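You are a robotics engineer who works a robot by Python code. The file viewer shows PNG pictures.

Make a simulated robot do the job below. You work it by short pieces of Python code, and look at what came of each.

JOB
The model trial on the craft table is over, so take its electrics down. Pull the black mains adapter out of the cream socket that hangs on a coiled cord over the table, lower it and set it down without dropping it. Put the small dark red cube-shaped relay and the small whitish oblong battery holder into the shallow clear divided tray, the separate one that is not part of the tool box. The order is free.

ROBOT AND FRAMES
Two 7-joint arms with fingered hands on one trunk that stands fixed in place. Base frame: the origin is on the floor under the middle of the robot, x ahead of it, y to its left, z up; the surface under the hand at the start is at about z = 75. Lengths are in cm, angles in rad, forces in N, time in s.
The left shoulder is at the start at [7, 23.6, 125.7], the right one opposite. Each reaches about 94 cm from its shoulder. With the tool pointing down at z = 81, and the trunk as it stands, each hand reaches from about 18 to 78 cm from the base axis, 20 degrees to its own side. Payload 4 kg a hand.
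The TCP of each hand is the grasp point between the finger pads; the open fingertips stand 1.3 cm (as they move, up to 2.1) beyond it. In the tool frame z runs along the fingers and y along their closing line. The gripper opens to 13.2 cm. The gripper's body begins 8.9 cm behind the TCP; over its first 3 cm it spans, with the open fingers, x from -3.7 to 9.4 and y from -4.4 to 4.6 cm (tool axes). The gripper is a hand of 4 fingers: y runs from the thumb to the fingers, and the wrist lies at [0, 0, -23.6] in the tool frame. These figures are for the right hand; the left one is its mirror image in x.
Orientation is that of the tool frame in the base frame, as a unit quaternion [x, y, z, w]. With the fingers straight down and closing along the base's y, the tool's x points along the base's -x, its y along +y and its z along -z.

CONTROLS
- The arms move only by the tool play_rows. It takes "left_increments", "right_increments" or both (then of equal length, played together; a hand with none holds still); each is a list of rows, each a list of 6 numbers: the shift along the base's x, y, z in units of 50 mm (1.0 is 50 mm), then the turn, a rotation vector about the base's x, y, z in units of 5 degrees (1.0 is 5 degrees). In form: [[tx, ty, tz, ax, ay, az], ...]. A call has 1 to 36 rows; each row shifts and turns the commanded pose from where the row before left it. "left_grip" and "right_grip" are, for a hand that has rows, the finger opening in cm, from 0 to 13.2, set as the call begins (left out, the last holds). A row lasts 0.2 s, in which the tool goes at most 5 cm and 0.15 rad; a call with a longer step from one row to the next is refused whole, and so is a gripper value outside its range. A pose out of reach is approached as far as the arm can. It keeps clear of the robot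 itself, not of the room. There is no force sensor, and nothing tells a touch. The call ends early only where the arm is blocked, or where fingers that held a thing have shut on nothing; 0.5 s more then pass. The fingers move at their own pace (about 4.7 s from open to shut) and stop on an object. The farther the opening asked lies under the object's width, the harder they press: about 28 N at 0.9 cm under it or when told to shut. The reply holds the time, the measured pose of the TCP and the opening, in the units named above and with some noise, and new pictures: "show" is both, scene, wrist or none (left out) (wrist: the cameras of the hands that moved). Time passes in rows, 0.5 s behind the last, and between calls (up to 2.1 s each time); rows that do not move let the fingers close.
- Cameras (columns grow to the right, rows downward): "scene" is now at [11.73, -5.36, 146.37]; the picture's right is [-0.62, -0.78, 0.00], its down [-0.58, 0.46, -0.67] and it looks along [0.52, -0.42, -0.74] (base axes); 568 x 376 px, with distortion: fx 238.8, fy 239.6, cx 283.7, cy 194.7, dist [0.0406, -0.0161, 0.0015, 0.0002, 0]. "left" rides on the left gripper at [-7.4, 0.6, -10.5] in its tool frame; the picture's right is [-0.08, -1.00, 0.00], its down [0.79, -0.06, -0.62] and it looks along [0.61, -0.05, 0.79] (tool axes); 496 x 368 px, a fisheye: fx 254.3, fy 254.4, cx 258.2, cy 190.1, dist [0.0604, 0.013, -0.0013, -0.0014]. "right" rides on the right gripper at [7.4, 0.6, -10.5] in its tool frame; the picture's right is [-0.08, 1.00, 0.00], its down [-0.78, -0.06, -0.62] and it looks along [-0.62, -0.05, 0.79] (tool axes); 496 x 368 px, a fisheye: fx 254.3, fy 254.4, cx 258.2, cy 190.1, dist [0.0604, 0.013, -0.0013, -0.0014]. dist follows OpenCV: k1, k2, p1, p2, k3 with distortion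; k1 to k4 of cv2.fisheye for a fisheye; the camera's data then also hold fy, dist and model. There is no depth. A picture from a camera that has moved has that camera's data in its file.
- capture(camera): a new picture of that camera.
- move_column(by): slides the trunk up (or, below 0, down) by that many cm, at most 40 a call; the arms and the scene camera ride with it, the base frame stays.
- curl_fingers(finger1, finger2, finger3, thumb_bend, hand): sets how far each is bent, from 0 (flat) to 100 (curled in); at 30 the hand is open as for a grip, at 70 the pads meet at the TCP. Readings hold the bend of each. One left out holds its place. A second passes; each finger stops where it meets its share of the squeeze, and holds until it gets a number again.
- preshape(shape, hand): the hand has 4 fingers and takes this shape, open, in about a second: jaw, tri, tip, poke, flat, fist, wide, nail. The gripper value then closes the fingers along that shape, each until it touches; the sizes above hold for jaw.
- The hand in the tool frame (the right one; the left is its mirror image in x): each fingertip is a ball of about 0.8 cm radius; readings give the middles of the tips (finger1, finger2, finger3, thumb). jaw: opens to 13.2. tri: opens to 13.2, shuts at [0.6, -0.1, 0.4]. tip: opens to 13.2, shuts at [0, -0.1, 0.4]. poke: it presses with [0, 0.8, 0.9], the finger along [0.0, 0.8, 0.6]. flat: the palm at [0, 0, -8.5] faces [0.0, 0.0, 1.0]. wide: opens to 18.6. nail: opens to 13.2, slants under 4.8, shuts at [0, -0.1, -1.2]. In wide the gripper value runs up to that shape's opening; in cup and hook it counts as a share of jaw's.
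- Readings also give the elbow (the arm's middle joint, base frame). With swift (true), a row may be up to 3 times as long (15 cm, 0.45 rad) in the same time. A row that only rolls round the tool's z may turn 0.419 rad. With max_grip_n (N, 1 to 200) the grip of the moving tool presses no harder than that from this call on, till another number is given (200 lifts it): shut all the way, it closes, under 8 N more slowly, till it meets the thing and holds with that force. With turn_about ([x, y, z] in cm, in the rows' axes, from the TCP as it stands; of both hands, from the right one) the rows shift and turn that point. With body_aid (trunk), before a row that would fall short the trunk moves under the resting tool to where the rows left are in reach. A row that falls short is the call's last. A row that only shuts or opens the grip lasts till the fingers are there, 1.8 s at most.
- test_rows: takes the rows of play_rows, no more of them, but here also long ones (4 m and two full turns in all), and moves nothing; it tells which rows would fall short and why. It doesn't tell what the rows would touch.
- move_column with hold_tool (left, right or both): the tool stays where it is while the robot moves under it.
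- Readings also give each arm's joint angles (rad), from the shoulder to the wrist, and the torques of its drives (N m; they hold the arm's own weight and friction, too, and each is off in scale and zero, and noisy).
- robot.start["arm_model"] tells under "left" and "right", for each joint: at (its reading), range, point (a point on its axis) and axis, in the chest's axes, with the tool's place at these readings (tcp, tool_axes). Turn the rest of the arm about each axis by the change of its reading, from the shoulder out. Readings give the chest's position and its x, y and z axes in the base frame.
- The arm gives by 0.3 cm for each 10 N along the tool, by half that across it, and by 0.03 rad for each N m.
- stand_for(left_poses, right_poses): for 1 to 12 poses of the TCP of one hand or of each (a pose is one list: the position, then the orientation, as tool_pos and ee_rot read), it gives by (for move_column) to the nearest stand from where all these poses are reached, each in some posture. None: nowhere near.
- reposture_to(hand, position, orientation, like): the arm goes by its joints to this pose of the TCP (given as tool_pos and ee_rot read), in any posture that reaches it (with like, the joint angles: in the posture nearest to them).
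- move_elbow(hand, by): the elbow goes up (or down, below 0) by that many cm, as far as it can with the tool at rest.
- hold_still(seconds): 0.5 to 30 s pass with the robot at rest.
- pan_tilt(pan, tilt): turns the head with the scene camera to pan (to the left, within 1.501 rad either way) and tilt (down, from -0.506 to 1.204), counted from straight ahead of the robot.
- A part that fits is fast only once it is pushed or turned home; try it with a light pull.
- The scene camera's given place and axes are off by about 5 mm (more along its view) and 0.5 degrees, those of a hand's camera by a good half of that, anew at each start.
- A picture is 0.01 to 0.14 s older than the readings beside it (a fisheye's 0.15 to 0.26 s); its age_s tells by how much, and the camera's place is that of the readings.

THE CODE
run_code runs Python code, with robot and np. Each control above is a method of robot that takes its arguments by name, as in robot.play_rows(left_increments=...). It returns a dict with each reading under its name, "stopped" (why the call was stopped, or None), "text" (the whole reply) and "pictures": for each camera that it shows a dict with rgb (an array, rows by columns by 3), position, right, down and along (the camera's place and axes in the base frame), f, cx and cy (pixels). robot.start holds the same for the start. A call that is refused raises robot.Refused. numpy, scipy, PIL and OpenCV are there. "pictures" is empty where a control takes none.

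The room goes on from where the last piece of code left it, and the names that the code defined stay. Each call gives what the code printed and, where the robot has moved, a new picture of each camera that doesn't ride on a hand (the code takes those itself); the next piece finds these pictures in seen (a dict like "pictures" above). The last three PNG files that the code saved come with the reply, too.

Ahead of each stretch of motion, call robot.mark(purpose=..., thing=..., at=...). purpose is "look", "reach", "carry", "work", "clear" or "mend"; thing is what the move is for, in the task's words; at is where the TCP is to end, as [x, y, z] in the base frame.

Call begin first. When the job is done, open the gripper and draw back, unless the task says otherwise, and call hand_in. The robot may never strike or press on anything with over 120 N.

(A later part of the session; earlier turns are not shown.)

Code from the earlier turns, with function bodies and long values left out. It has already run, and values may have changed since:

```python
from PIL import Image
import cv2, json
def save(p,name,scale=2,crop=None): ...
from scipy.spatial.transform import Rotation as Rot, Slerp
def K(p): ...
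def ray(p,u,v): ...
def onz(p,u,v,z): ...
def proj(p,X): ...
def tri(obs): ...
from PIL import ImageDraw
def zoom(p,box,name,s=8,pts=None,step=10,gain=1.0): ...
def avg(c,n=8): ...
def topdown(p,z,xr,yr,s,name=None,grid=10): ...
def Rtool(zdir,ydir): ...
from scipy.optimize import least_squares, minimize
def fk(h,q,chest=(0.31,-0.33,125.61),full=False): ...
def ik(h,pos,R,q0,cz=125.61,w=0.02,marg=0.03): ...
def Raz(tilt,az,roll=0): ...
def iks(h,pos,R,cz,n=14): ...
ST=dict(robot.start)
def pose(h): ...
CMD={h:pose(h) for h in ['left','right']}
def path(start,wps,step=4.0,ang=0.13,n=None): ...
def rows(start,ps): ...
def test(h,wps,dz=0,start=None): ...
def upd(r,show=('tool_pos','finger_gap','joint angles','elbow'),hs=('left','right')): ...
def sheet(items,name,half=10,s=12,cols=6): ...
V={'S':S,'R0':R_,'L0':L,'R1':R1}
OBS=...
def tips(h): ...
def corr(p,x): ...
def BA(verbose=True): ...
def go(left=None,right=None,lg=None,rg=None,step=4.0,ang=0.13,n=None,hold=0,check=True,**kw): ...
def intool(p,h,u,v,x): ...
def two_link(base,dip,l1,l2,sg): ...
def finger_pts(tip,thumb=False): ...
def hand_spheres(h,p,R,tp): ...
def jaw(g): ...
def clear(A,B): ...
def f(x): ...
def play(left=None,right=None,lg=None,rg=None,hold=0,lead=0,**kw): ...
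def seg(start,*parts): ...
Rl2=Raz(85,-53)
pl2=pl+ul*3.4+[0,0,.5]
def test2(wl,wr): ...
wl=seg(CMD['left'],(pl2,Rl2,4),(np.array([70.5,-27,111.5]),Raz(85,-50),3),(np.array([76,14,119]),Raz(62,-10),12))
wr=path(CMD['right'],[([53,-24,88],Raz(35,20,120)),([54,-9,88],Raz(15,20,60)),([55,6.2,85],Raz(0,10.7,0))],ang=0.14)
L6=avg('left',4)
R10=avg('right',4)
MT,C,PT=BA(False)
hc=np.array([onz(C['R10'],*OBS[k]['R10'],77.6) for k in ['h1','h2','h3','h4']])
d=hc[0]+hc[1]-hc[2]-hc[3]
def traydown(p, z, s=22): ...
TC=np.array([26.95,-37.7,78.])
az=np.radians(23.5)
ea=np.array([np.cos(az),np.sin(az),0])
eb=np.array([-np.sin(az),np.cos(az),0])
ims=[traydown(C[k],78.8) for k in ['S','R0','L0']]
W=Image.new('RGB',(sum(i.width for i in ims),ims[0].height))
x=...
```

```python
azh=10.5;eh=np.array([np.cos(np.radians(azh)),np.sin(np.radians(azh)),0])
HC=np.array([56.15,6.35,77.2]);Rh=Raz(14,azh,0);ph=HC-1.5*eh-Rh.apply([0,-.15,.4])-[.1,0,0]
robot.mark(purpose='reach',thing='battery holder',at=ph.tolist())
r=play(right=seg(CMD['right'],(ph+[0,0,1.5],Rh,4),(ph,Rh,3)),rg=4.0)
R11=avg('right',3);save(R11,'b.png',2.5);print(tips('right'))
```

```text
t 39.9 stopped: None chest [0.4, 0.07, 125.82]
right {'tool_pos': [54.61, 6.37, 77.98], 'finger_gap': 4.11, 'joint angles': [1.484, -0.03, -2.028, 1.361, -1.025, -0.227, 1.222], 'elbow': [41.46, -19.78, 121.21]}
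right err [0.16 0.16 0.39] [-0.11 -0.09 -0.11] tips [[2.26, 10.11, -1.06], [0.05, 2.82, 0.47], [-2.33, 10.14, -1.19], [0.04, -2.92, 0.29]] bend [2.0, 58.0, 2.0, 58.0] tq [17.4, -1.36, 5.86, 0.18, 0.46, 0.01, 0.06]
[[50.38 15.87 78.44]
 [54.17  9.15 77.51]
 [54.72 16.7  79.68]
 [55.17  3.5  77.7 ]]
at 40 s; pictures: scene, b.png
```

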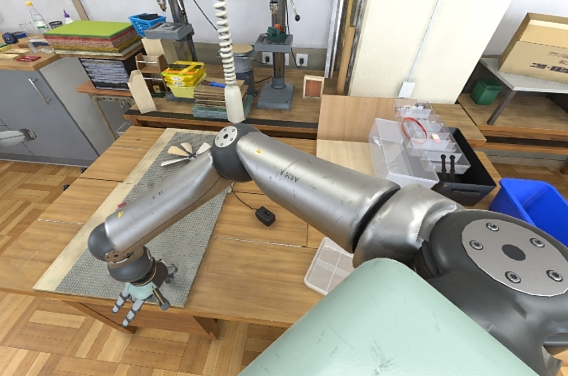

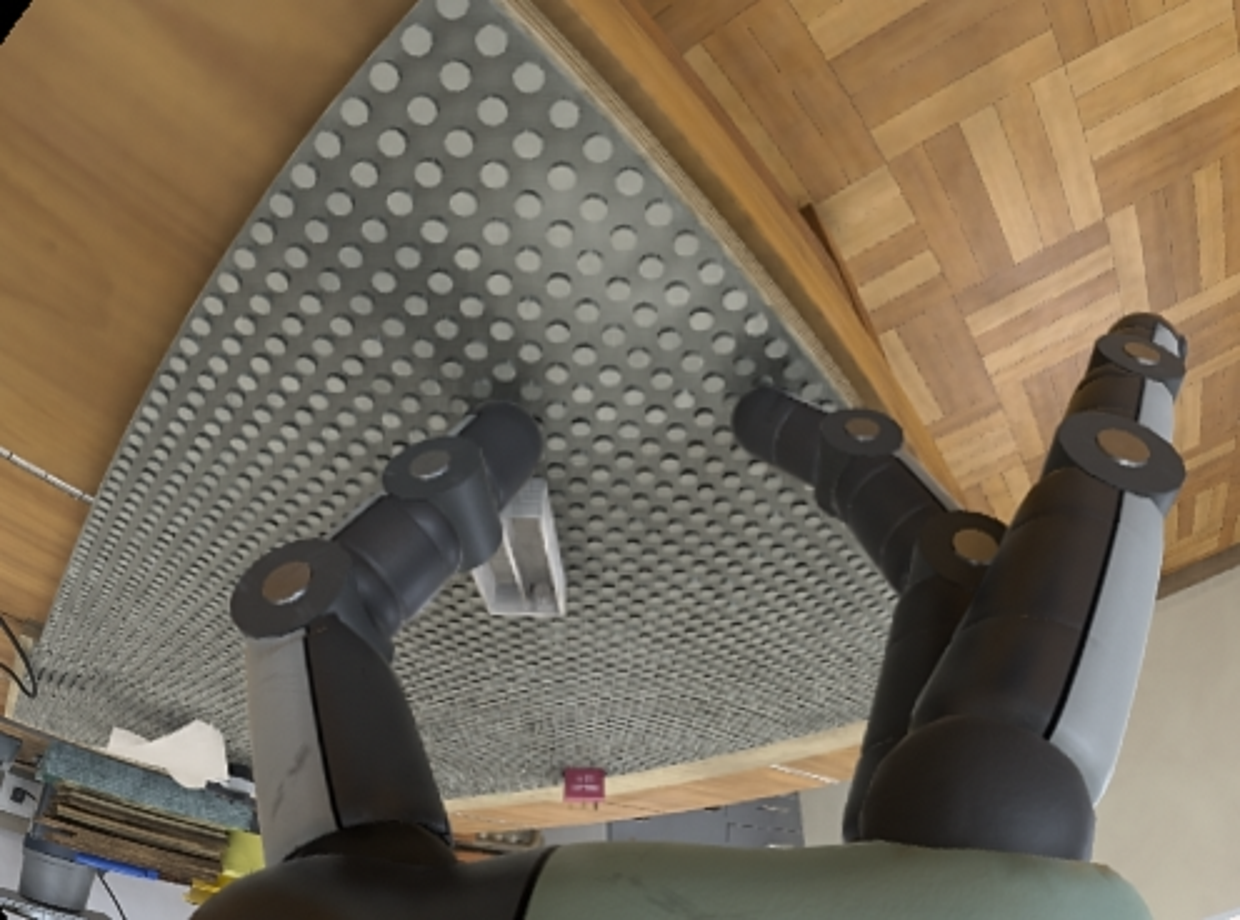

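```python
print(r['text'][:200])
R11=avg('right',6);S11=avg('scene',6);L11=avg('left',6)
cR11=corr(R11,MT['R']);cS11=corr(S11,MT['S'])
print({k:v for k,v in R11.items() if k!='rgb'})
zoom(R11,(170,140,330,260),'a.png',8,pts=proj(cR11,hc),gain=1.3)
zoom(S11,(95,230,215,335),'b.png',8,pts=proj(cS11,hc),gain=1.3)
ims=[topdown(p,76.3,(44,74),(-6,16),22,grid=5) for p in (C['R10'],cR11,corr(L11,MT['L']))]
W=Image.new('RGB',(sum(i.width for i in ims),ims[0].height));x=0
for i in ims: W.paste(i,(x,0));x+=i.width
W.save('c.png')
```

```text
t: 39.9
left_tool_pos: [75.81, 14.22, 118.96]
left_ee_rot: [0.074, 0.853, -0.048, 0.514]
left_finger_gap: 7.85
left_shape: jaw
left_bend: [46.0, 46.0, 46.0, 47.0]
left_fingertips: [[-2.27, 4.84, 0.46]
{'position': array([44.84,  5.26, 86.47]), 'right': array([-0.11,  0.99,  0.02]), 'down': array([0.61, 0.05, 0.79]), 'along': array([ 0.78,  0.09, -0.62]), 'f': 254.3, 'cx': 258.2, 'cy': 190.1, 'fy': 254.4, 'dist': array([ 0.06,  0.01, -0.  , -0.  ]), 'model': 'fisheye', 'age_s': 0.184}
at 40 s; pictures: a.png, b.png, c.png
```

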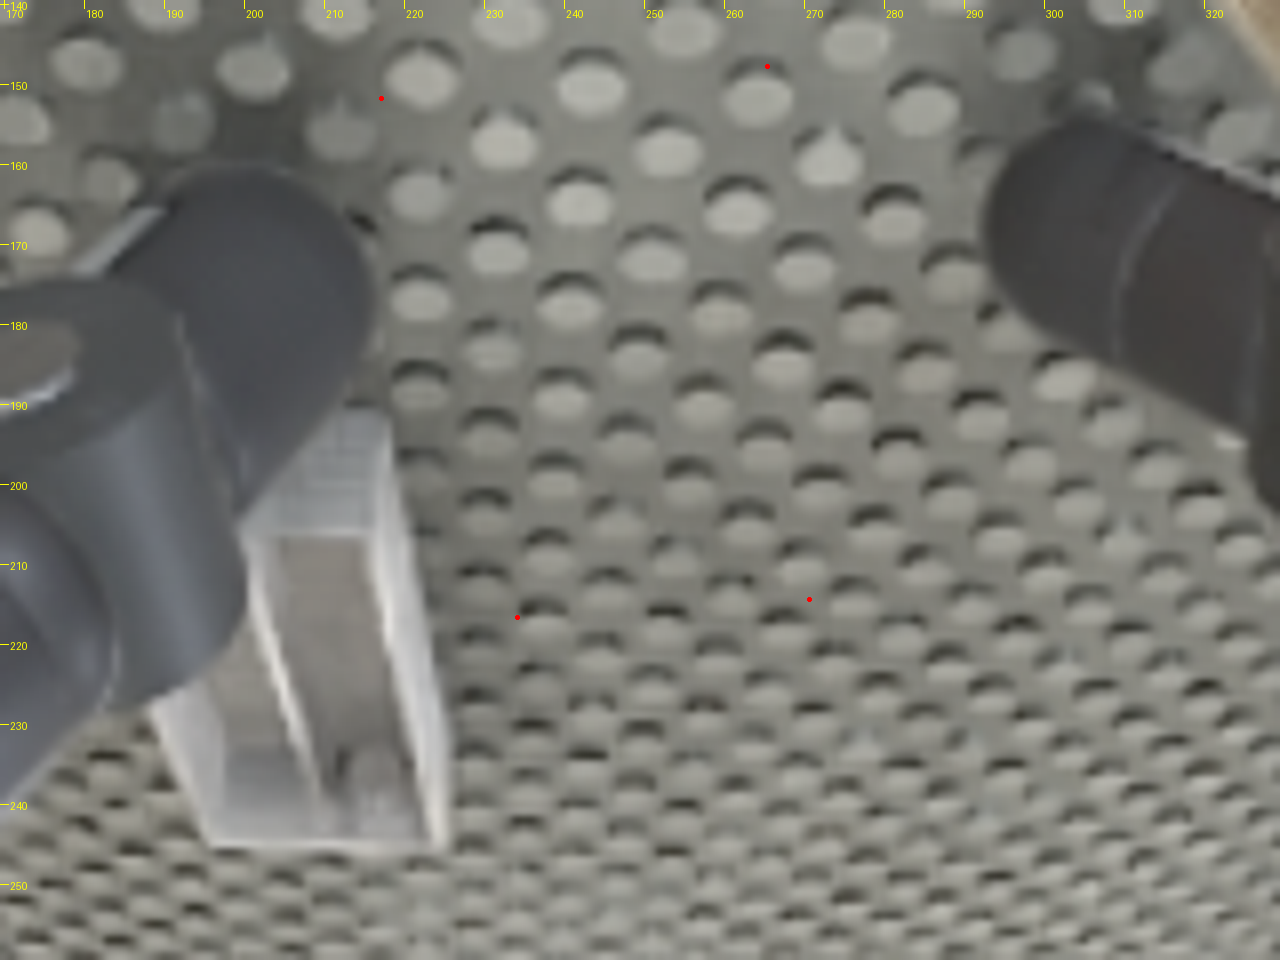

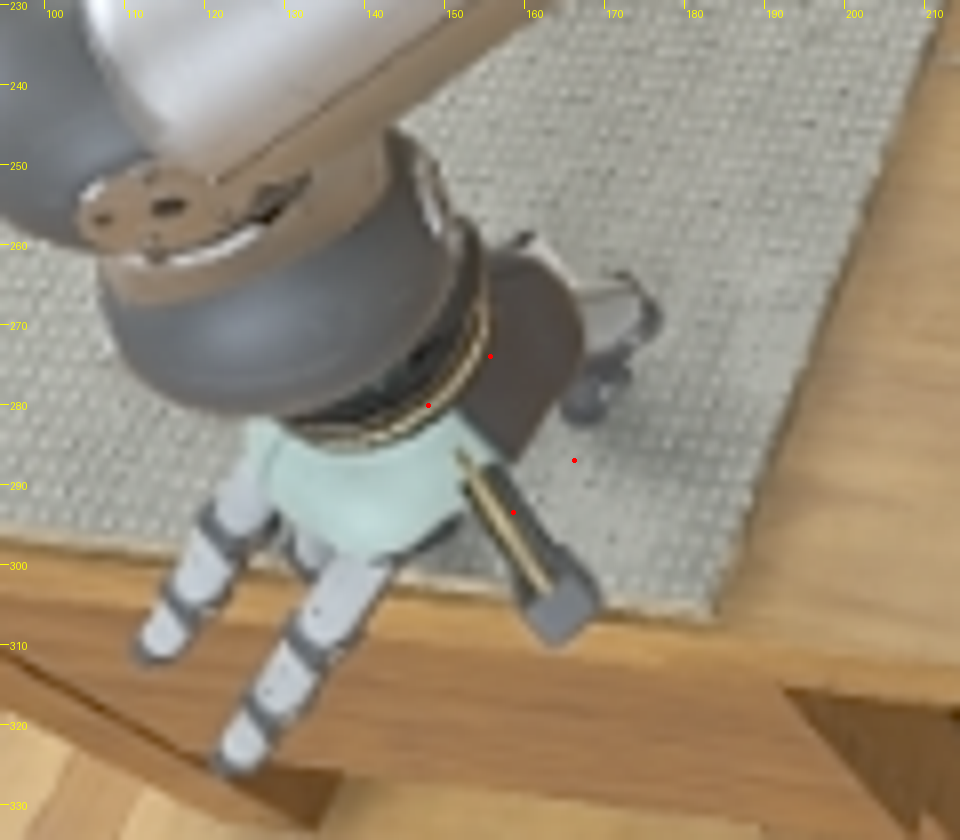

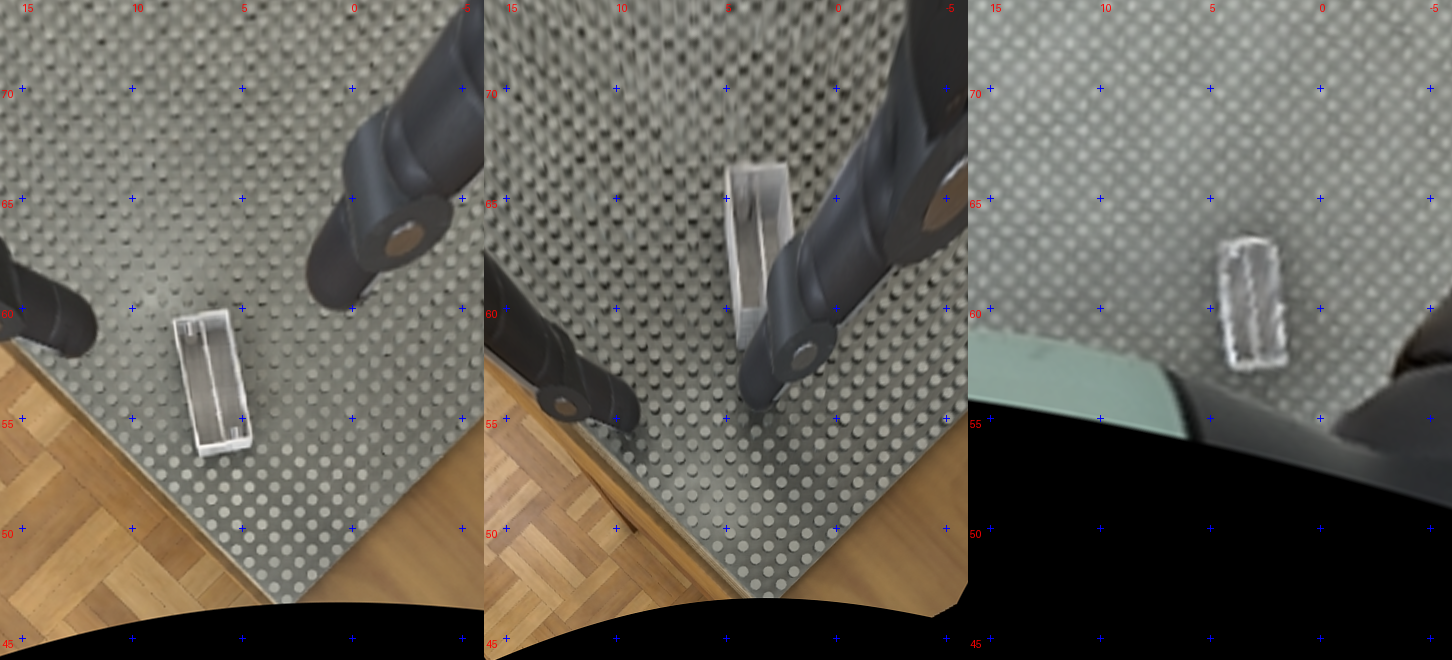

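```python
def studz(p,xr,yr,z0=76.3):
    s=20;xs=np.arange(*xr,1/s);ys=np.arange(*yr,1/s);X,Y=np.meshgrid(xs,ys)
    uv=proj(p,np.stack([X.ravel(),Y.ravel(),np.full(X.size,z0)],1)).astype(np.float32).reshape(X.shape+(2,))
    g=cv2.remap(p['rgb'].mean(2).astype(np.float32),uv[...,0],uv[...,1],cv2.INTER_CUBIC);g=g-cv2.GaussianBlur(g,(0,0),10)
    g=g*np.outer(np.hanning(len(ys)),np.hanning(len(xs)));o=[]
    for a in(45,135):
        k0=np.array([np.cos(np.radians(a)),np.sin(np.radians(a))])/0.8
        s_=minimize(lambda k:-abs((g*np.exp(2j*np.pi*(k[0]*X+k[1]*Y))).sum()),k0,method='Nelder-Mead')
        pit=1/np.linalg.norm(s_.x);o.append((round(pit,4),round(p['position'][2]-(p['position'][2]-z0)*0.8/pit,2)))
    return o
print(studz(cR11,(49.5,54.5),(0,6)),studz(C['R10'],(52,59),(-3,4)),studz(corr(L11,MT['L']),(65,85),(-8,10)))
V['R11']=R11;V['L11']=L11
zoom(L11,(290,320,350,368),'a.png',16,step=5)
cL11=corr(L11,MT['L'])
for z in [77.5,77.7]: print(z,[onz(cR11,u_,v,z) for u_,v in [(225.2,246),(195.7,245.3),(216,206)]])
for z in [76.2,76.4]: print(z,[onz(cR11,u_,v,z) for u_,v in [(218,191.5),(226,233)]])
```

```text
[(np.float64(0.8239), np.float64(76.6)), (np.float64(0.8123), np.float64(76.45))] [(np.float64(0.8114), np.float64(76.57)), (np.float64(0.8087), np.float64(76.51))] [(np.float64(0.8053), np.float64(76.66)), (np.float64(0.8056), np.float64(76.68))]
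77.5 [array([63.93,  5.08, 77.5 ]), array([64.07,  2.64, 77.5 ]), array([58.15,  4.49, 77.5 ])]
77.7 [array([63.5 ,  5.09, 77.7 ]), array([63.64,  2.7 , 77.7 ]), array([57.85,  4.51, 77.7 ])]
76.2 [array([58.33,  4.52, 76.2 ]), array([64.08,  5.09, 76.2 ])]
76.4 [array([58.07,  4.54, 76.4 ]), array([63.71,  5.1 , 76.4 ])]
at 40 s; pictures: a.png
```

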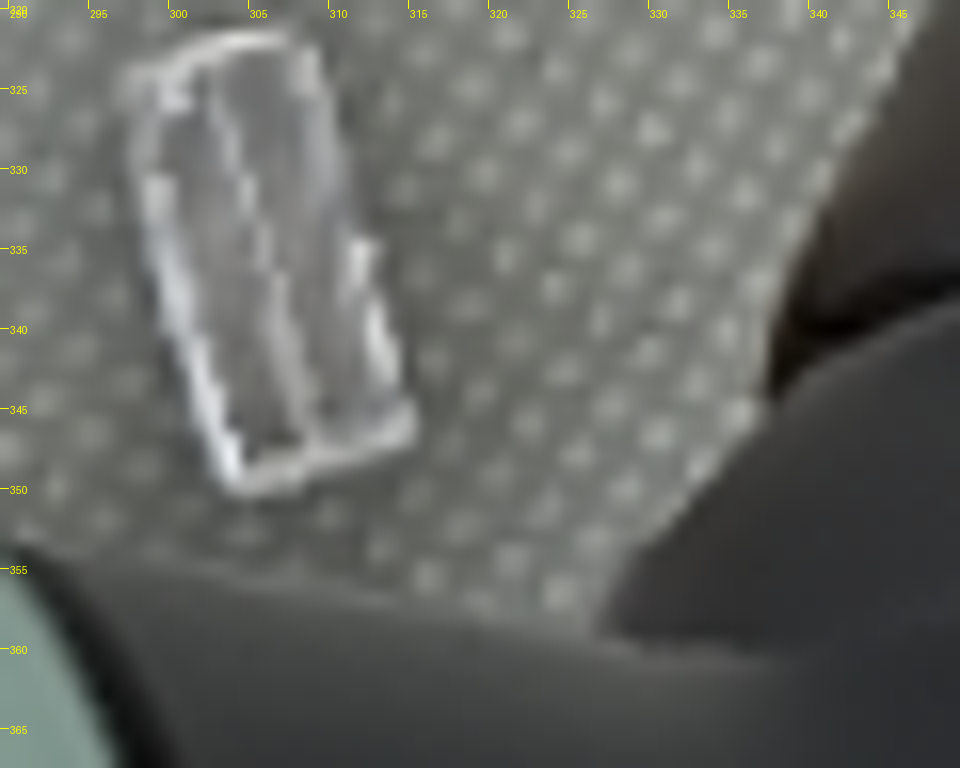

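```python
azh=5.9;eh=np.array([np.cos(np.radians(azh)),np.sin(np.radians(azh)),0])
HC=np.array([60.56,3.6,77.5]);Rh=Rot.from_rotvec(eh*np.radians(4))*Raz(14,azh,0);ph=HC-1.5*eh-Rh.apply([0,-.1,.4])-[.1,.05,0]
robot.mark(purpose='mend',thing='battery holder',at=ph.tolist())
r=play(right=seg(CMD['right'],(CMD['right'][0]+[0,-.3,1.2],Rh,1),(ph+[-2.8,-.2,1.6],Rh,2),(ph+[0,0,.6],Rh,3),(ph,Rh,2)))
R12=avg('right',3);save(R12,'b.png',2.5);print(tips('right'))
```

```text
t 42.0 stopped: None chest [0.38, 0.1, 125.73]
right {'tool_pos': [58.94, 3.59, 78.29], 'finger_gap': 3.97, 'joint angles': [1.485, 0.051, -2.025, 1.297, -0.949, -0.169, 1.164], 'elbow': [41.64, -22.41, 121.46]}
right err [0.08 0.13 0.4 ] [-0.34 -0.27  0.2 ] tips [[2.26, 10.11, -1.06], [-0.01, 2.78, 0.61], [-2.33, 10.14, -1.19], [0.04, -2.92, 0.29]] bend [2.0, 58.0, 2.0, 57.0] tq [19.09, -1.97, 6.61, 1.11, 0.29, 0.46, 0.22]
[[55.43 13.33 79.4 ]
 [58.8   6.4  77.88]
 [59.83 13.75 80.65]
 [59.28  0.71 77.81]]
at 42 s; pictures: scene, b.png
```

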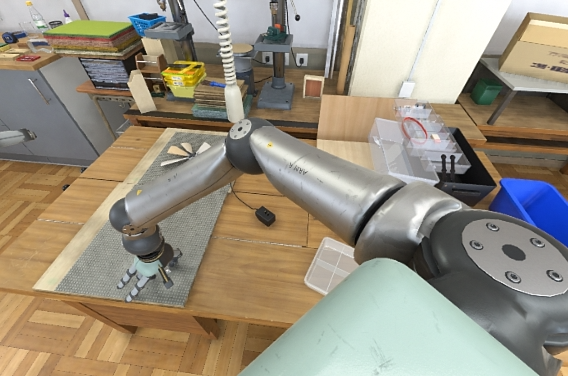

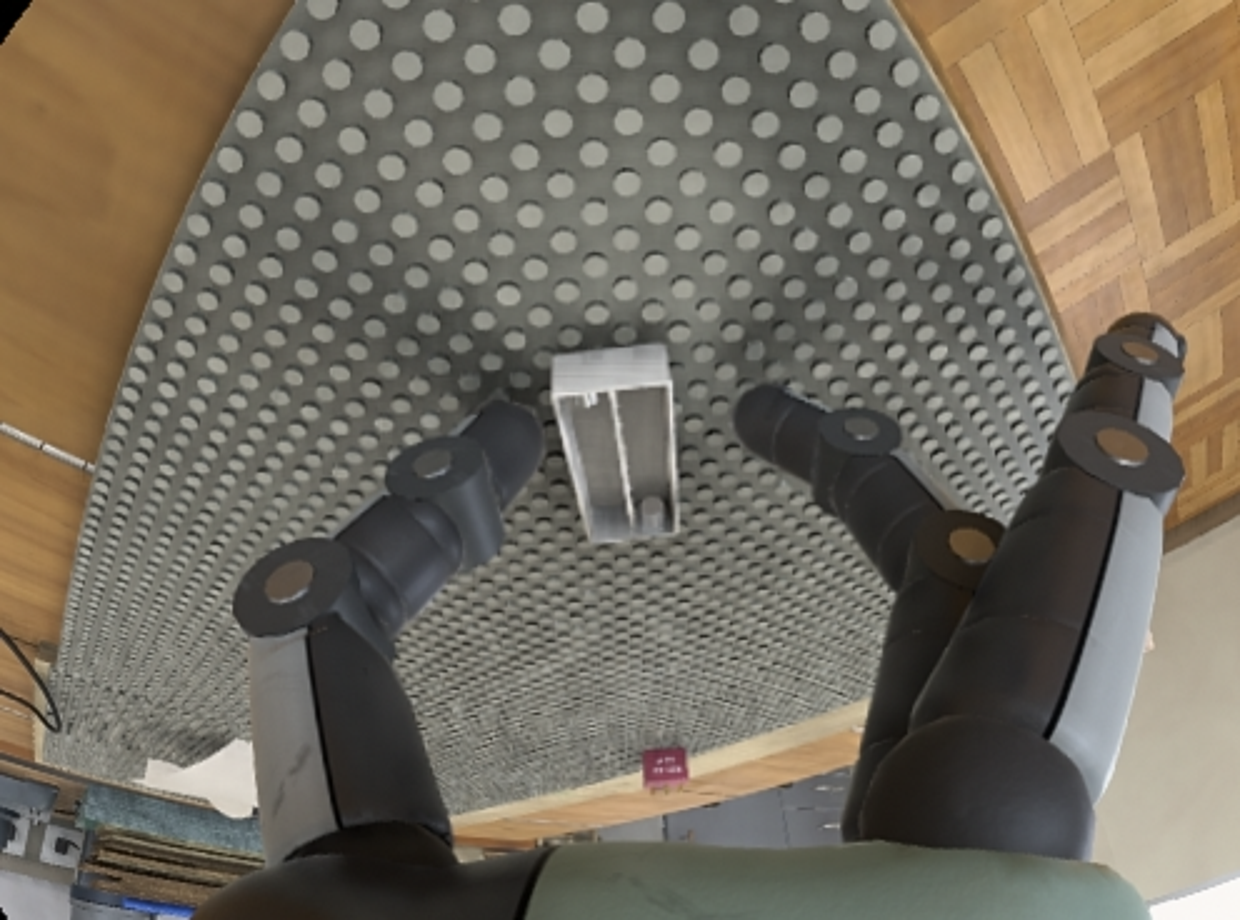

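```python
R12=avg('right',6);cR12=corr(R12,MT['R'])
print(R12['position'],studz(cR12,(52,56.5),(0,7)))
for z in [77.6,77.8]: print(z,np.array([onz(cR12,u_/2.5-.5,v/2.5-.5,z) for u_,v in [(552,393),(671,380),(679,532),(589,541)]]))
for z in [76.3,76.5]: print(z,np.array([onz(cR12,u_/2.5-.5,v/2.5-.5,z) for u_,v in [(554,355),(666,343)]]))
zoom(R12,(170,120,330,230),'a.png',8,pts=proj(cR12,tips('right')),gain=1.3)
```

```text
[49.16  2.67 86.64] [(np.float64(0.8257), np.float64(76.62)), (np.float64(0.827), np.float64(76.64))]
77.6 [[58.    2.11 77.6 ]
 [57.77  4.47 77.6 ]
 [63.29  5.04 77.6 ]
 [63.49  2.64 77.6 ]]
77.8 [[57.8   2.13 77.8 ]
 [57.58  4.44 77.8 ]
 [62.98  4.99 77.8 ]
 [63.17  2.64 77.8 ]]
76.3 [[58.13  2.12 76.3 ]
 [57.91  4.52 76.3 ]]
76.5 [[57.95  2.14 76.5 ]
 [57.74  4.49 76.5 ]]
at 42 s; pictures: a.png
```

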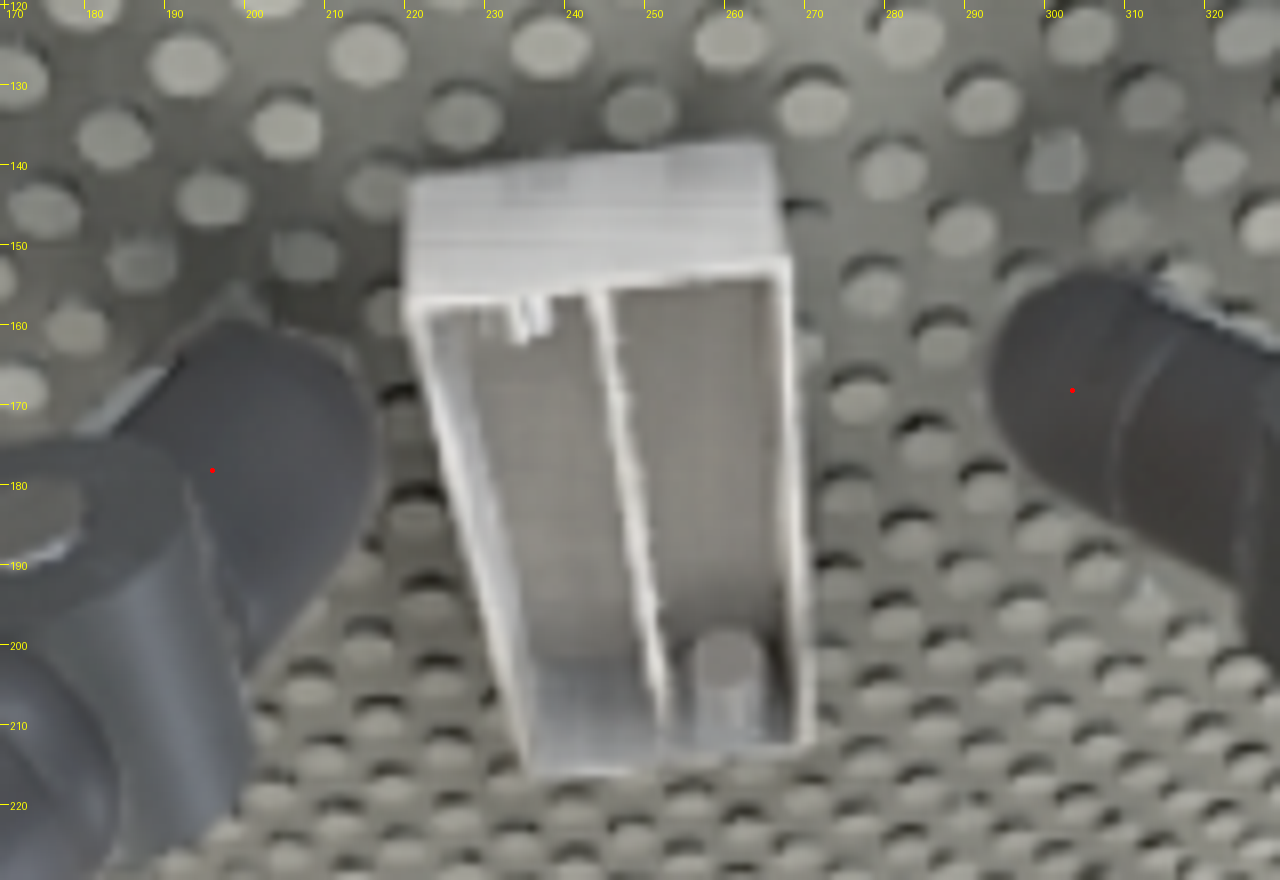

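```python
ph=ph+[0,-.12,-.5]
robot.mark(purpose='reach',thing='battery holder',at=ph.tolist())
r=play(right=seg(CMD['right'],(ph,Rh,1)),rg=1.0,hold=6,max_grip_n=8)
R13=avg('right',3);print(tips('right'));zoom(R13,(170,120,330,230),'a.png',8,gain=1.3)
```

```text
t 43.8 stopped: None chest [0.31, 0.13, 125.78]
right {'tool_pos': [59.08, 3.16, 78.14], 'finger_gap': 2.11, 'joint angles': [1.485, 0.049, -2.028, 1.29, -0.958, -0.173, 1.162], 'elbow': [41.66, -22.51, 121.45]}
right err [ 0.22 -0.18  0.75] [-1.02 -0.41  0.11] tips [[2.29, 8.67, 0.03], [0.03, 1.27, 0.51], [-2.33, 8.69, -0.01], [-0.03, -2.36, 0.32]] bend [16.0, 67.0, 17.0, 61.0] tq [13.05, -3.76, 5.95, 2.79, 1.59, 1.36, 0.24]
[[55.97 11.57 77.99]
 [59.04  4.46 77.7 ]
 [60.41 12.   79.17]
 [59.43  0.84 77.72]]
at 44 s; pictures: scene, a.png
```

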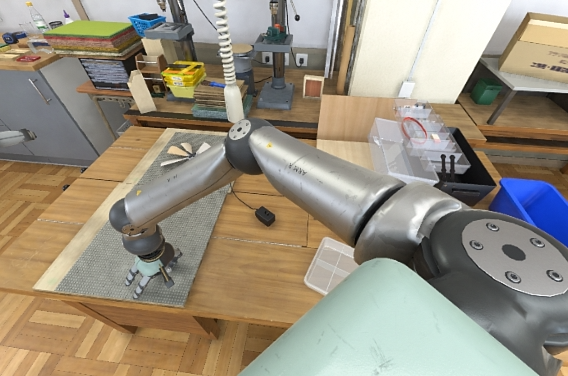

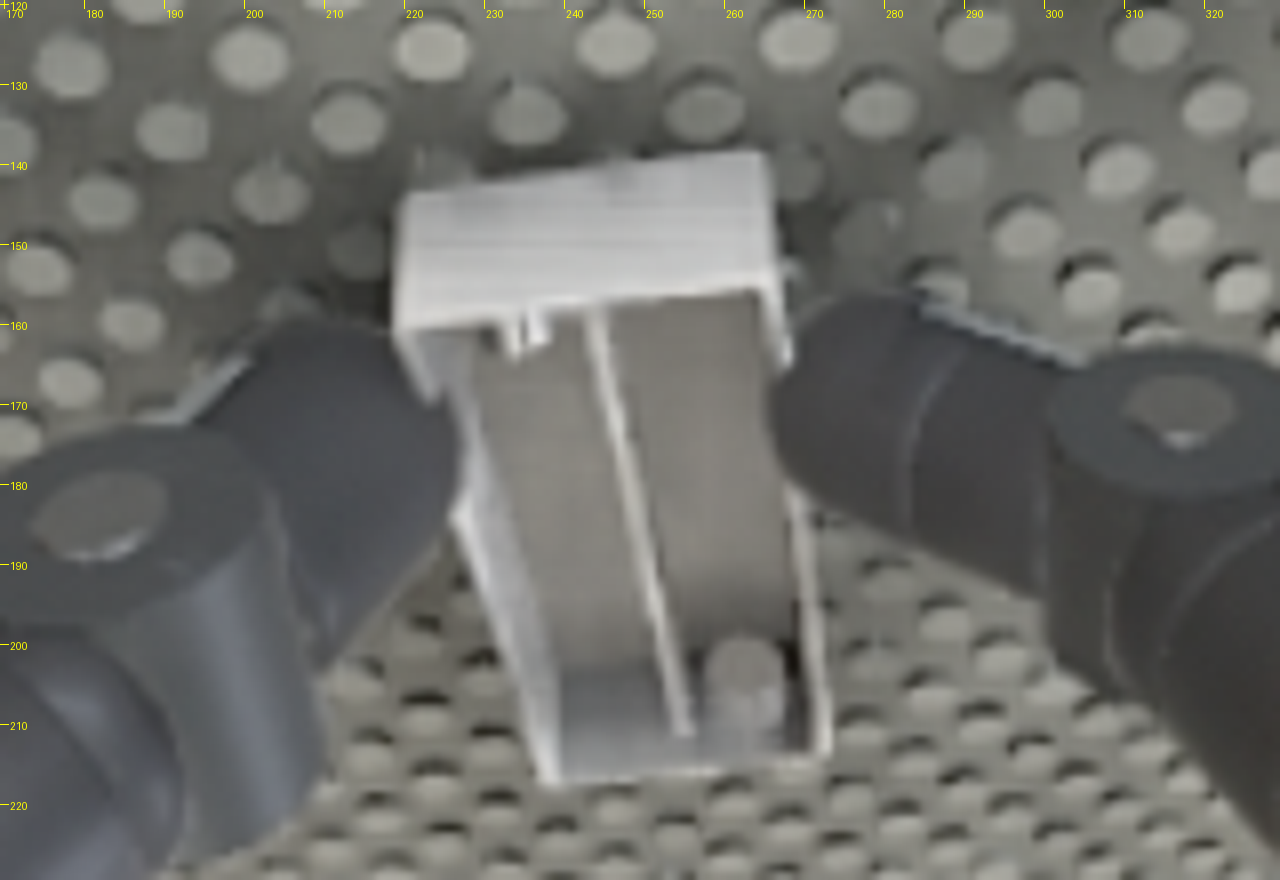

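```python
robot.mark(purpose='carry',thing='battery holder',at=[31.5,-40,78.5])
r=play(right=seg(CMD['right'],(ph+[0,0,2.4],Rh,3),(ph+[0,0,5.5],Rh,2)))
R14=avg('right',5);L14=avg('left',3);print(tips('right'));zoom(R14,(170,120,330,230),'a.png',8,gain=1.3)
```

```text
t 45.4 stopped: None chest [0.43, 0.05, 125.71]
right {'tool_pos': [58.95, 3.3, 82.92], 'finger_gap': 2.06, 'joint angles': [1.573, 0.091, -1.983, 1.393, -1.014, -0.136, 1.213], 'elbow': [41.99, -24.04, 124.55]}
right err [ 0.09 -0.04  0.03] [-0.01 -0.02  0.25] tips [[2.33, 8.98, -0.18], [-0.04, 1.47, 0.49], [-2.26, 8.73, -0.1], [-0.01, -2.29, 0.28]] bend [13.0, 66.0, 16.0, 62.0] tq [22.09, -0.99, 8.37, -0.1, 0.24, -0.05, 0.08]
[[55.7  11.99 83.15]
 [58.95  4.81 82.56]
 [60.18 12.15 84.17]
 [59.27  1.06 82.49]]
at 45 s; pictures: scene, a.png
```

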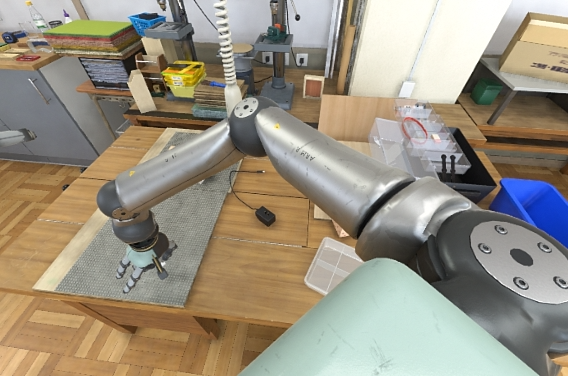

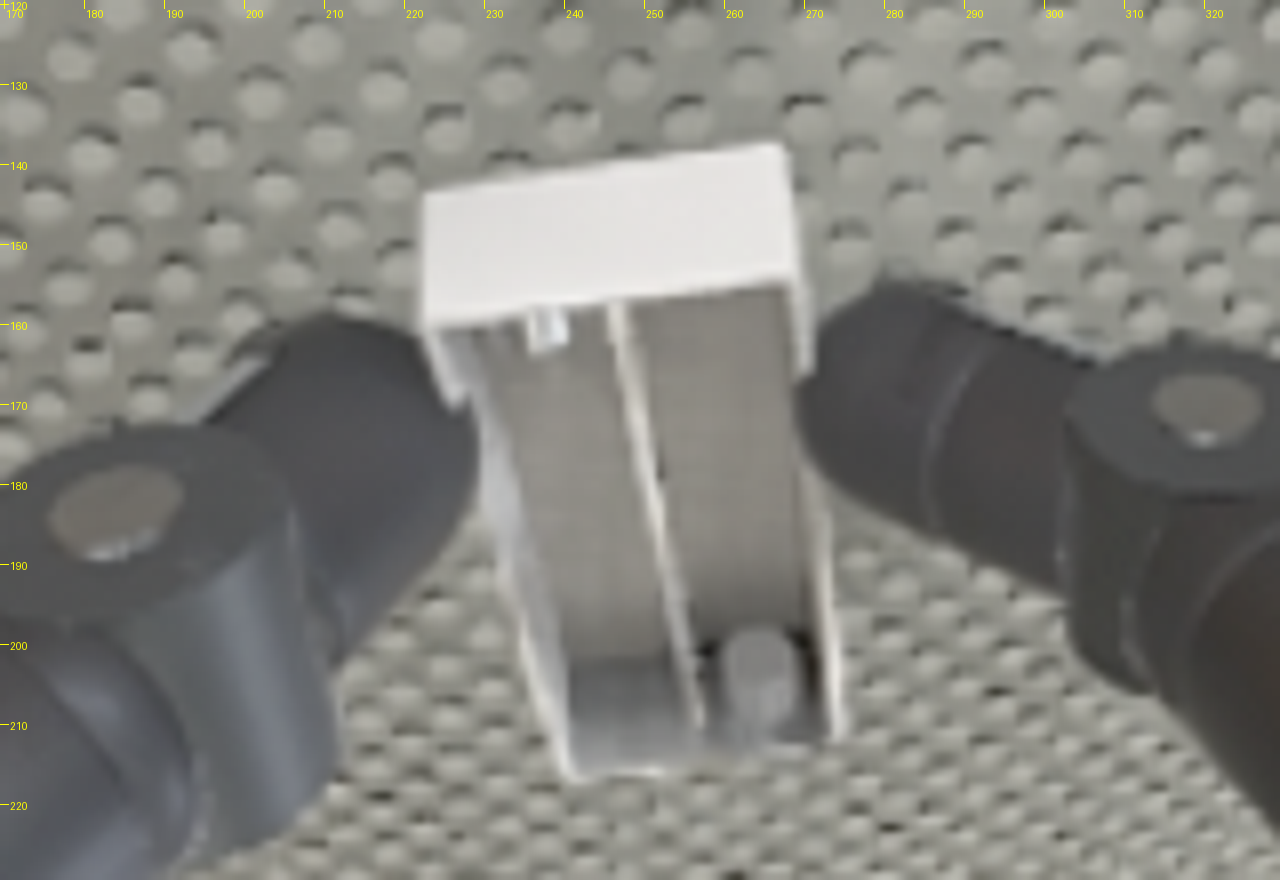

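```python
cR14=corr(R14,MT['R']);Pc,Rc=pose('right')
print('th DIP',intool(cR14,'right',184,183,.95),'f2 DIP',intool(cR14,'right',320.5,170,.95),np.array(finger_pts(ST['right_fingertips'][1]))[4],np.array(finger_pts(ST['right_fingertips'][3],True))[4])
def boxc(l,w,h): return np.array([[x*l/2,y*w/2,z*h/2] for x in(-1,1) for y in(-1,1) for z in(-1,1)])
HB=boxc(5.5,2.38,1.15)
def fit_holder(cam,uv,idx,x0):
    f=lambda x:np.r_[(proj(cam,x[:3]+Rot.from_rotvec(x[3:]).apply(HB[idx]))-uv).ravel()]
    s=least_squares(f,x0);return s.x,s.fun
x,fun=fit_holder(cR14,np.array([(222.3,143.5),(222.3,160.5),(267.3,137.2),(270,154.5),(240,216.8),(275,212)]),[0,1,2,3,5,7],np.r_[Pc+[1.5,0,-1],0,0,.1]);print(x[:3],np.degrees(x[3:]),fun)
HT=Rc.inv().apply(x[:3]+Rot.from_rotvec(x[3:]).apply(HB)-Pc);print(HT)
TC=np.array([27.1,-37.72,0.])
TR=dict(zd=78.4,zr=79.0,a1=6.5,b1=8.2,pa=6.7,zf=75.3)
def toT(X): X=X-TC;return np.stack([X@ea,X@eb,X[:,2]],1)
def traydist(X):
    T=toT(X);t=TR;a0=-2*t['pa']-t['a1'];b1=t['b1']
    B=[((-.08-k*t['pa'],-b1,70),(.08-k*t['pa'],b1,t['zd'])) for k in range(3)]+[((a0,-.08,70),(t['a1'],.08,t['zd']))]
    B+=[((t['a1'],-b1,70),(t['a1']+.55,b1,t['zr'])),((a0,b1,70),(t['a1'],b1+.55,t['zr'])),((a0,-b1-.55,70),(t['a1'],-b1,t['zr']))]
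    B+=[((t['a1']-.25,-b1,70),(t['a1'],b1,76.5)),((a0,b1-.25,70),(t['a1'],b1,76.5)),((a0,-b1,70),(t['a1'],-b1+.25,76.5))]
    D=[]
    for lo,hi in B:
        q=np.maximum(np.array(lo)-T,T-np.array(hi));D.append(np.linalg.norm(np.maximum(q,0),axis=1)+np.minimum(q.max(1),0))
    return np.min(D,0)
def fingers_dense(tp):
    o=[]
    for i,t in enumerate(tp):
        a=np.array(finger_pts(t,i==3));d=a[0,:3]-a[4,:3];d/=np.linalg.norm(d);nrm=np.array([0,d[2],-d[1]])*(-1 if i==3 else 1)
        o+=[a,[np.r_[a[0,:3]+.55*d+.5*nrm,.42]]]
    return np.concatenate(o)
def edges(Cn):
    return np.array([Cn[i]*(1-f)+Cn[j]*f for i in range(8) for j in range(i) if bin(i^j).count('1')==1 for f in np.linspace(0,1,7)])
def opened(tp,d):
    t=np.array(tp,float);t[1,1]+=d;t[3,1]-=d;return t
def place_opt(R,OT,tp,cell,marg=.25,op=.3):
    F=np.concatenate([fingers_dense(tp),fingers_dense(opened(tp,op))]);Fw=R.apply(F[:,:3]);Ow=R.apply(edges(OT));cen=R.apply(OT.mean(0))
    def cl(p): return min((traydist(p+Fw)-F[:,3]).min(),(p[2]+Fw[:,2]-F[:,3]).min()-TR['zf']+.1,traydist(p+Ow).min())
    c=TC+cell[0]*ea+cell[1]*eb;best=None;xy=c[:2]-cen[:2]
    z0=TR['zf']-Ow[:,2].min()
    for gap in np.arange(2.6,-.01,-.2):
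        s=minimize(lambda v:-min(cl(np.r_[v,z0+gap]),traydist(np.r_[v,z0]+Ow).min()),xy,method='Nelder-Mead',options=dict(xatol=.02,fatol=.01,initial_simplex=xy+np.array([[0,0],[.4,0],[0,.4]])))
        if -s.fun<marg: break
        xy=s.x;best=(round(gap,2),round(z0+gap+cen[2]-TR['zf'],2),round(-s.fun,2),np.r_[xy,z0+gap])
    return best
for azp,cell in [(23.5,(-3.35,4.1)),(23.5,(-3.35,-4.1)),(23.5,(3.3,-4.1)),(-66.5,(-3.35,4.1)),(113.5,(-3.35,4.1))]:
    for t in [0,-8,-16]:
        for ro in [4,-3]:
            e_=np.array([np.cos(np.radians(azp)),np.sin(np.radians(azp)),0]);R=Rot.from_rotvec(e_*np.radians(ro))*Raz(t,azp,0)
            print(azp,cell,t,ro,place_opt(R,HT,ST['right_fingertips'],cell))
```

```text
th DIP [ 0.95 -2.91 -1.41] f2 DIP [ 0.95  3.41 -1.1 ] [-0.04  3.18 -1.05  0.98] [-0.01 -3.3  -1.56  0.98]
[60.46  3.54 81.95] [0.59 1.84 7.82] [-0.17  0.66 -0.36 -0.27  0.34  0.72  0.22 -0.77 -0.37 -0.35  0.34  0.01]
[[ 1.5  -1.28  1.05]
 [ 1.19 -1.22 -0.05]
 [ 1.6   1.09  1.17]
 [ 1.29  1.16  0.07]
 [-3.78 -1.14  2.56]
 [-4.1  -1.07  1.46]
 [-3.68  1.24  2.68]
 [-4.    1.31  1.57]]
23.5 (-3.35, 4.1) 0 4 (np.float64(0.8), np.float64(2.13), np.float64(0.34), array([ 21.26, -35.76,  78.74]))
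23.5 (-3.35, 4.1) 0 -3 (np.float64(0.8), np.float64(2.23), np.float64(0.29), array([ 21.4 , -36.14,  78.84]))
23.5 (-3.35, 4.1) -8 4 (np.float64(0.2), np.float64(1.87), np.float64(0.25), array([ 21.48, -35.68,  78.64]))
23.5 (-3.35, 4.1) -8 -3 (np.float64(0.4), np.float64(2.15), np.float64(0.32), array([ 21.52, -36.07,  78.93]))
23.5 (-3.35, 4.1) -16 4 (np.float64(-0.0), np.float64(1.98), np.float64(0.41), array([ 21.71, -35.56,  78.88]))
23.5 (-3.35, 4.1) -16 -3 (np.float64(-0.0), np.float64(2.04), np.float64(0.32), array([ 21.93, -35.9 ,  78.95]))
23.5 (-3.35, -4.1) 0 4 (np.float64(0.8), np.float64(2.13), np.float64(0.36), array([ 24.28, -42.92,  78.74]))
23.5 (-3.35, -4.1) 0 -3 (np.float64(1.8), np.float64(3.23), np.float64(0.37), array([ 24.57, -43.56,  79.84]))
23.5 (-3.35, -4.1) -8 4 (np.float64(0.2), np.float64(1.87), np.float64(0.35), array([ 24.57, -42.8 ,  78.64]))
23.5 (-3.35, -4.1) -8 -3 (np.float64(1.0), np.float64(2.75), np.float64(0.36), array([ 24.67, -43.17,  79.53]))
23.5 (-3.35, -4.1) -16 4 (np.float64(-0.0), np.float64(1.98), np.float64(0.47), array([ 24.7 , -42.72,  78.88]))
23.5 (-3.35, -4.1) -16 -3 (np.float64(-0.0), np.float64(2.04), np.float64(0.25), array([ 25.05, -42.71,  78.95]))
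23.5 (3.3, -4.1) 0 4 None
23.5 (3.3, -4.1) 0 -3 (np.float64(1.8), np.float64(3.23), np.float64(0.25), array([ 30.41, -40.49,  79.84]))
23.5 (3.3, -4.1) -8 4 (np.float64(0.2), np.float64(1.87), np.float64(0.28), array([ 30.5 , -40.25,  78.64]))
23.5 (3.3, -4.1) -8 -3 (np.float64(1.0), np.float64(2.75), np.float64(0.29), array([ 30.49, -40.22,  79.53]))
23.5 (3.3, -4.1) -16 4 (np.float64(-0.0), np.float64(1.98), np.float64(0.39), array([ 30.7 , -40.17,  78.88]))
23.5 (3.3, -4.1) -16 -3 (np.float64(0.2), np.float64(2.24), np.float64(0.3), array([ 30.89, -40.4 ,  79.15]))
-66.5 (-3.35, 4.1) 0 4 (np.float64(1.4), np.float64(2.73), np.float64(0.34), array([ 22.06, -33.5 ,  79.34]))
-66.5 (-3.35, 4.1) 0 -3 (np.float64(2.0), np.float64(3.43), np.float64(0.37), array([ 21.62, -34.87,  80.04]))
-66.5 (-3.35, 4.1) -8 4 (np.float64(1.2), np.float64(2.87), np.float64(0.41), array([ 21.99, -33.68,  79.64]))
-66.5 (-3.35, 4.1) -8 -3 (np.float64(1.0), np.float64(2.75), np.float64(0.3), array([ 20.64, -35.4 ,  79.53]))
-66.5 (-3.35, 4.1) -16 4 (np.float64(1.0), np.float64(2.98), np.float64(0.37), array([ 21.88, -33.7 ,  79.88]))
-66.5 (-3.35, 4.1) -16 -3 (np.float64(0.6), np.float64(2.64), np.float64(0.32), array([ 20.63, -35.35,  79.55]))
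113.5 (-3.35, 4.1) 0 4 (np.float64(1.4), np.float64(2.73), np.float64(0.38), array([ 22.36, -36.16,  79.34]))
113.5 (-3.35, 4.1) 0 -3 (np.float64(1.6), np.float64(3.03), np.float64(0.28), array([ 22.59, -36.12,  79.64]))
113.5 (-3.35, 4.1) -8 4 (np.float64(0.8), np.float64(2.47), np.float64(0.31), array([ 22.32, -36.04,  79.24]))
113.5 (-3.35, 4.1) -8 -3 (np.float64(1.4), np.float64(3.15), np.float64(0.39), array([ 22.63, -35.82,  79.93]))
113.5 (-3.35, 4.1) -16 4 (np.float64(0.4), np.float64(2.38), np.float64(0.33), array([ 22.14, -35.64,  79.28]))
113.5 (-3.35, 4.1) -16 -3 (np.float64(1.0), np.float64(3.04), np.float64(0.37), array([ 22.68, -35.6 ,  79.95]))
at 45 s; pictures: none, as the robot has not moved
```

```python
azp=22.0;e_=np.array([np.cos(np.radians(azp)),np.sin(np.radians(azp)),0]);Rpl=Rot.from_rotvec(e_*np.radians(4))*Raz(-7,azp,0)
ppl_=np.array([24.57,-42.8,83.2])
r=play(right=seg(CMD['right'],(np.array([55,-2,85]),Raz(12,8,0),2),(np.array([27,-39.5,84.5]),Rpl,11),(ppl_,Rpl,2)))
R15=avg('right',6);S15=avg('scene',4);save(R15,'a.png',2.5)
```

```text
t 48.9 stopped: None chest [0.3, -0.25, 125.68]
right {'tool_pos': [24.87, -42.79, 82.92], 'finger_gap': 2.08, 'joint angles': [1.644, 1.641, -2.091, 2.26, -1.33, -0.192, 0.211], 'elbow': [7.63, -58.4, 124.21]}
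right err [ 0.3   0.01 -0.28] [-0.08  0.04 -0.16] tips [[2.37, 8.68, 0.02], [-0.04, 1.47, 0.49], [-2.28, 8.18, 0.18], [-0.01, -2.29, 0.28]] bend [15.0, 66.0, 22.0, 62.0] tq [5.11, -1.44, 6.48, 3.35, -0.39, 0.13, 0.1]
at 49 s; pictures: scene, a.png
```

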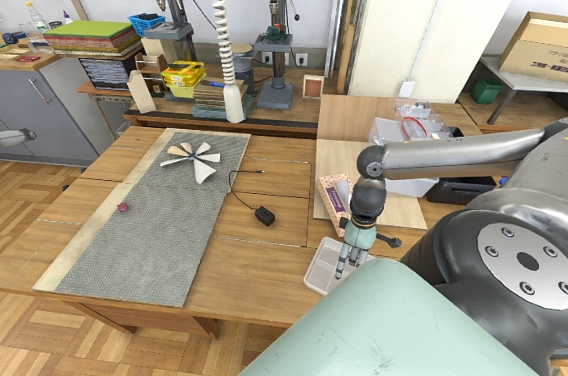

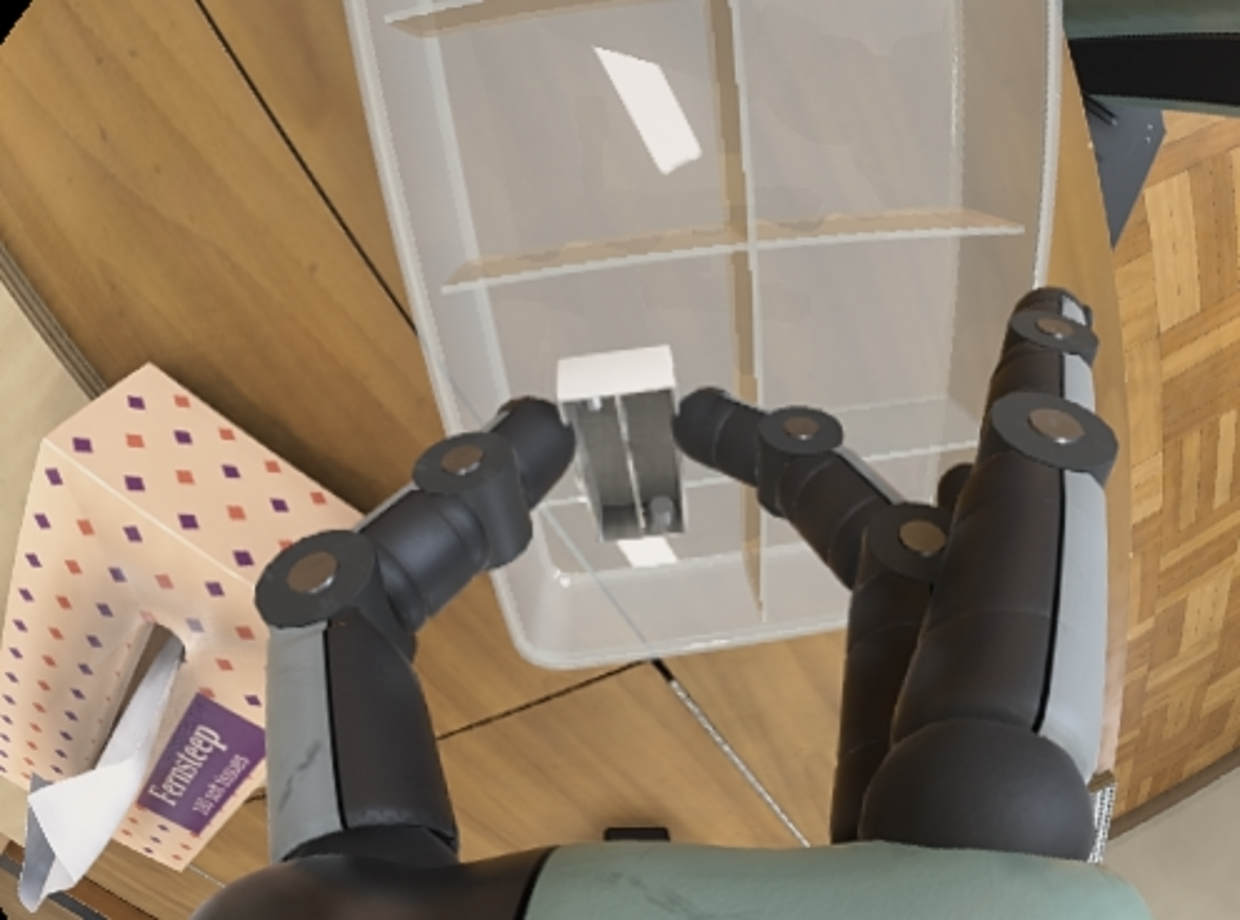

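```python
V['R15']=R15
q=lambda u_,v:(u_/2.5-.5,v/2.5-.5)
OBS['cross2']={'R15':q(751,246),'L0':(362.5,203)}
OBS['divend']={'S':(316,257.3),'R0':(324.7,42.5),'R15':q(763,620)}
OBS['d2r']={'S':(364,255),'R15':q(442,291)}
OBS['d2l']={'L0':(335.5,209.5),'R15':q(1024,230)}
OBS['gap']['R15']=q(655,660)
MT,C,PT=BA(False)
for k in ['cross2','divend','d2r','d2l','gap']: print(k,PT[k],toT(PT[k][None]),{c:(proj(C[c],PT[k])[0]-uv).round(1).tolist() for c,uv in OBS[k].items()})
c15=C['R15']
for n_,uv,z in [('cross2',q(751,246),78.4),('d1r',q(540,502),78.4),('d1m',q(720,480),78.4),('d1l',q(970,443),78.4),('d2r',q(442,291),78.4),('d2l',q(1024,230),78.4),('d3r',q(386,19),78.4),('divend',q(763,620),78.4),('rim in r',q(426,300),79),('rim in l',q(1040,220),79),('rim in far',q(700,646),79),('d2 bottom',q(640,238),75.3),('mid bottom',q(728,246),75.3),('d1 bottom',q(880,402),75.3),('floor r',q(490,340),75.3),('floor l',q(953,300),75.3),('floor far',q(700,558),75.3)]:
    print(n_,toT(onz(c15,*uv,z)[None])[0])
traydown(c15,78.4,30).save('a.png')
```

```text
cross2 [ 20.73 -40.49  78.36] [[-6.94  0.   78.36]] {'R15': [0.1, -0.0], 'L0': [0.5, -0.3]}
divend [ 32.68 -35.13  78.3 ] [[ 6.15  0.15 78.3 ]] {'S': [-0.1, 0.8], 'R0': [-0.3, -0.1], 'R15': [-0.0, 0.1]}
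d2r [ 24.18 -47.91  78.01] [[-6.74 -8.18 78.01]] {'S': [0.0, 0.1], 'R15': [-0.0, 0.0]}
d2l [ 17.41 -33.05  78.28] [[-7.02  8.15 78.28]] {'L0': [-0.3, 0.6], 'R15': [-0.1, 0.1]}
gap [ 38.9  -36.95  74.94] [[11.13 -3.99 74.94]] {'S': [-0.1, 0.1], 'R0': [-0.3, 0.1], 'L0': [-0.0, 0.1], 'R15': [0.1, 0.0]}
cross2 [-6.95 -0.01 78.4 ]
d1r [-0.07 -6.68 78.4 ]
d1m [-0.07 -1.2  78.4 ]
d1l [-0.27  7.09 78.4 ]
d2r [-6.82 -8.07 78.4 ]
d2l [-7.05  8.07 78.4 ]
d3r [-13.73  -8.13  78.4 ]
divend [ 6.03  0.13 78.4 ]
rim in r [-6.79 -8.36 79.  ]
rim in l [-7.45  8.16 79.  ]
rim in far [ 6.29 -2.25 79.  ]
d2 bottom [-6.91 -2.71 75.3 ]
mid bottom [-6.39 -0.08 75.3 ]
d1 bottom [-0.52  5.13 75.3 ]
floor r [-4.36 -7.78 75.3 ]
floor l [-4.09  7.65 75.3 ]
floor far [ 5.3 -1.7 75.3]
at 49 s; pictures: a.png
```

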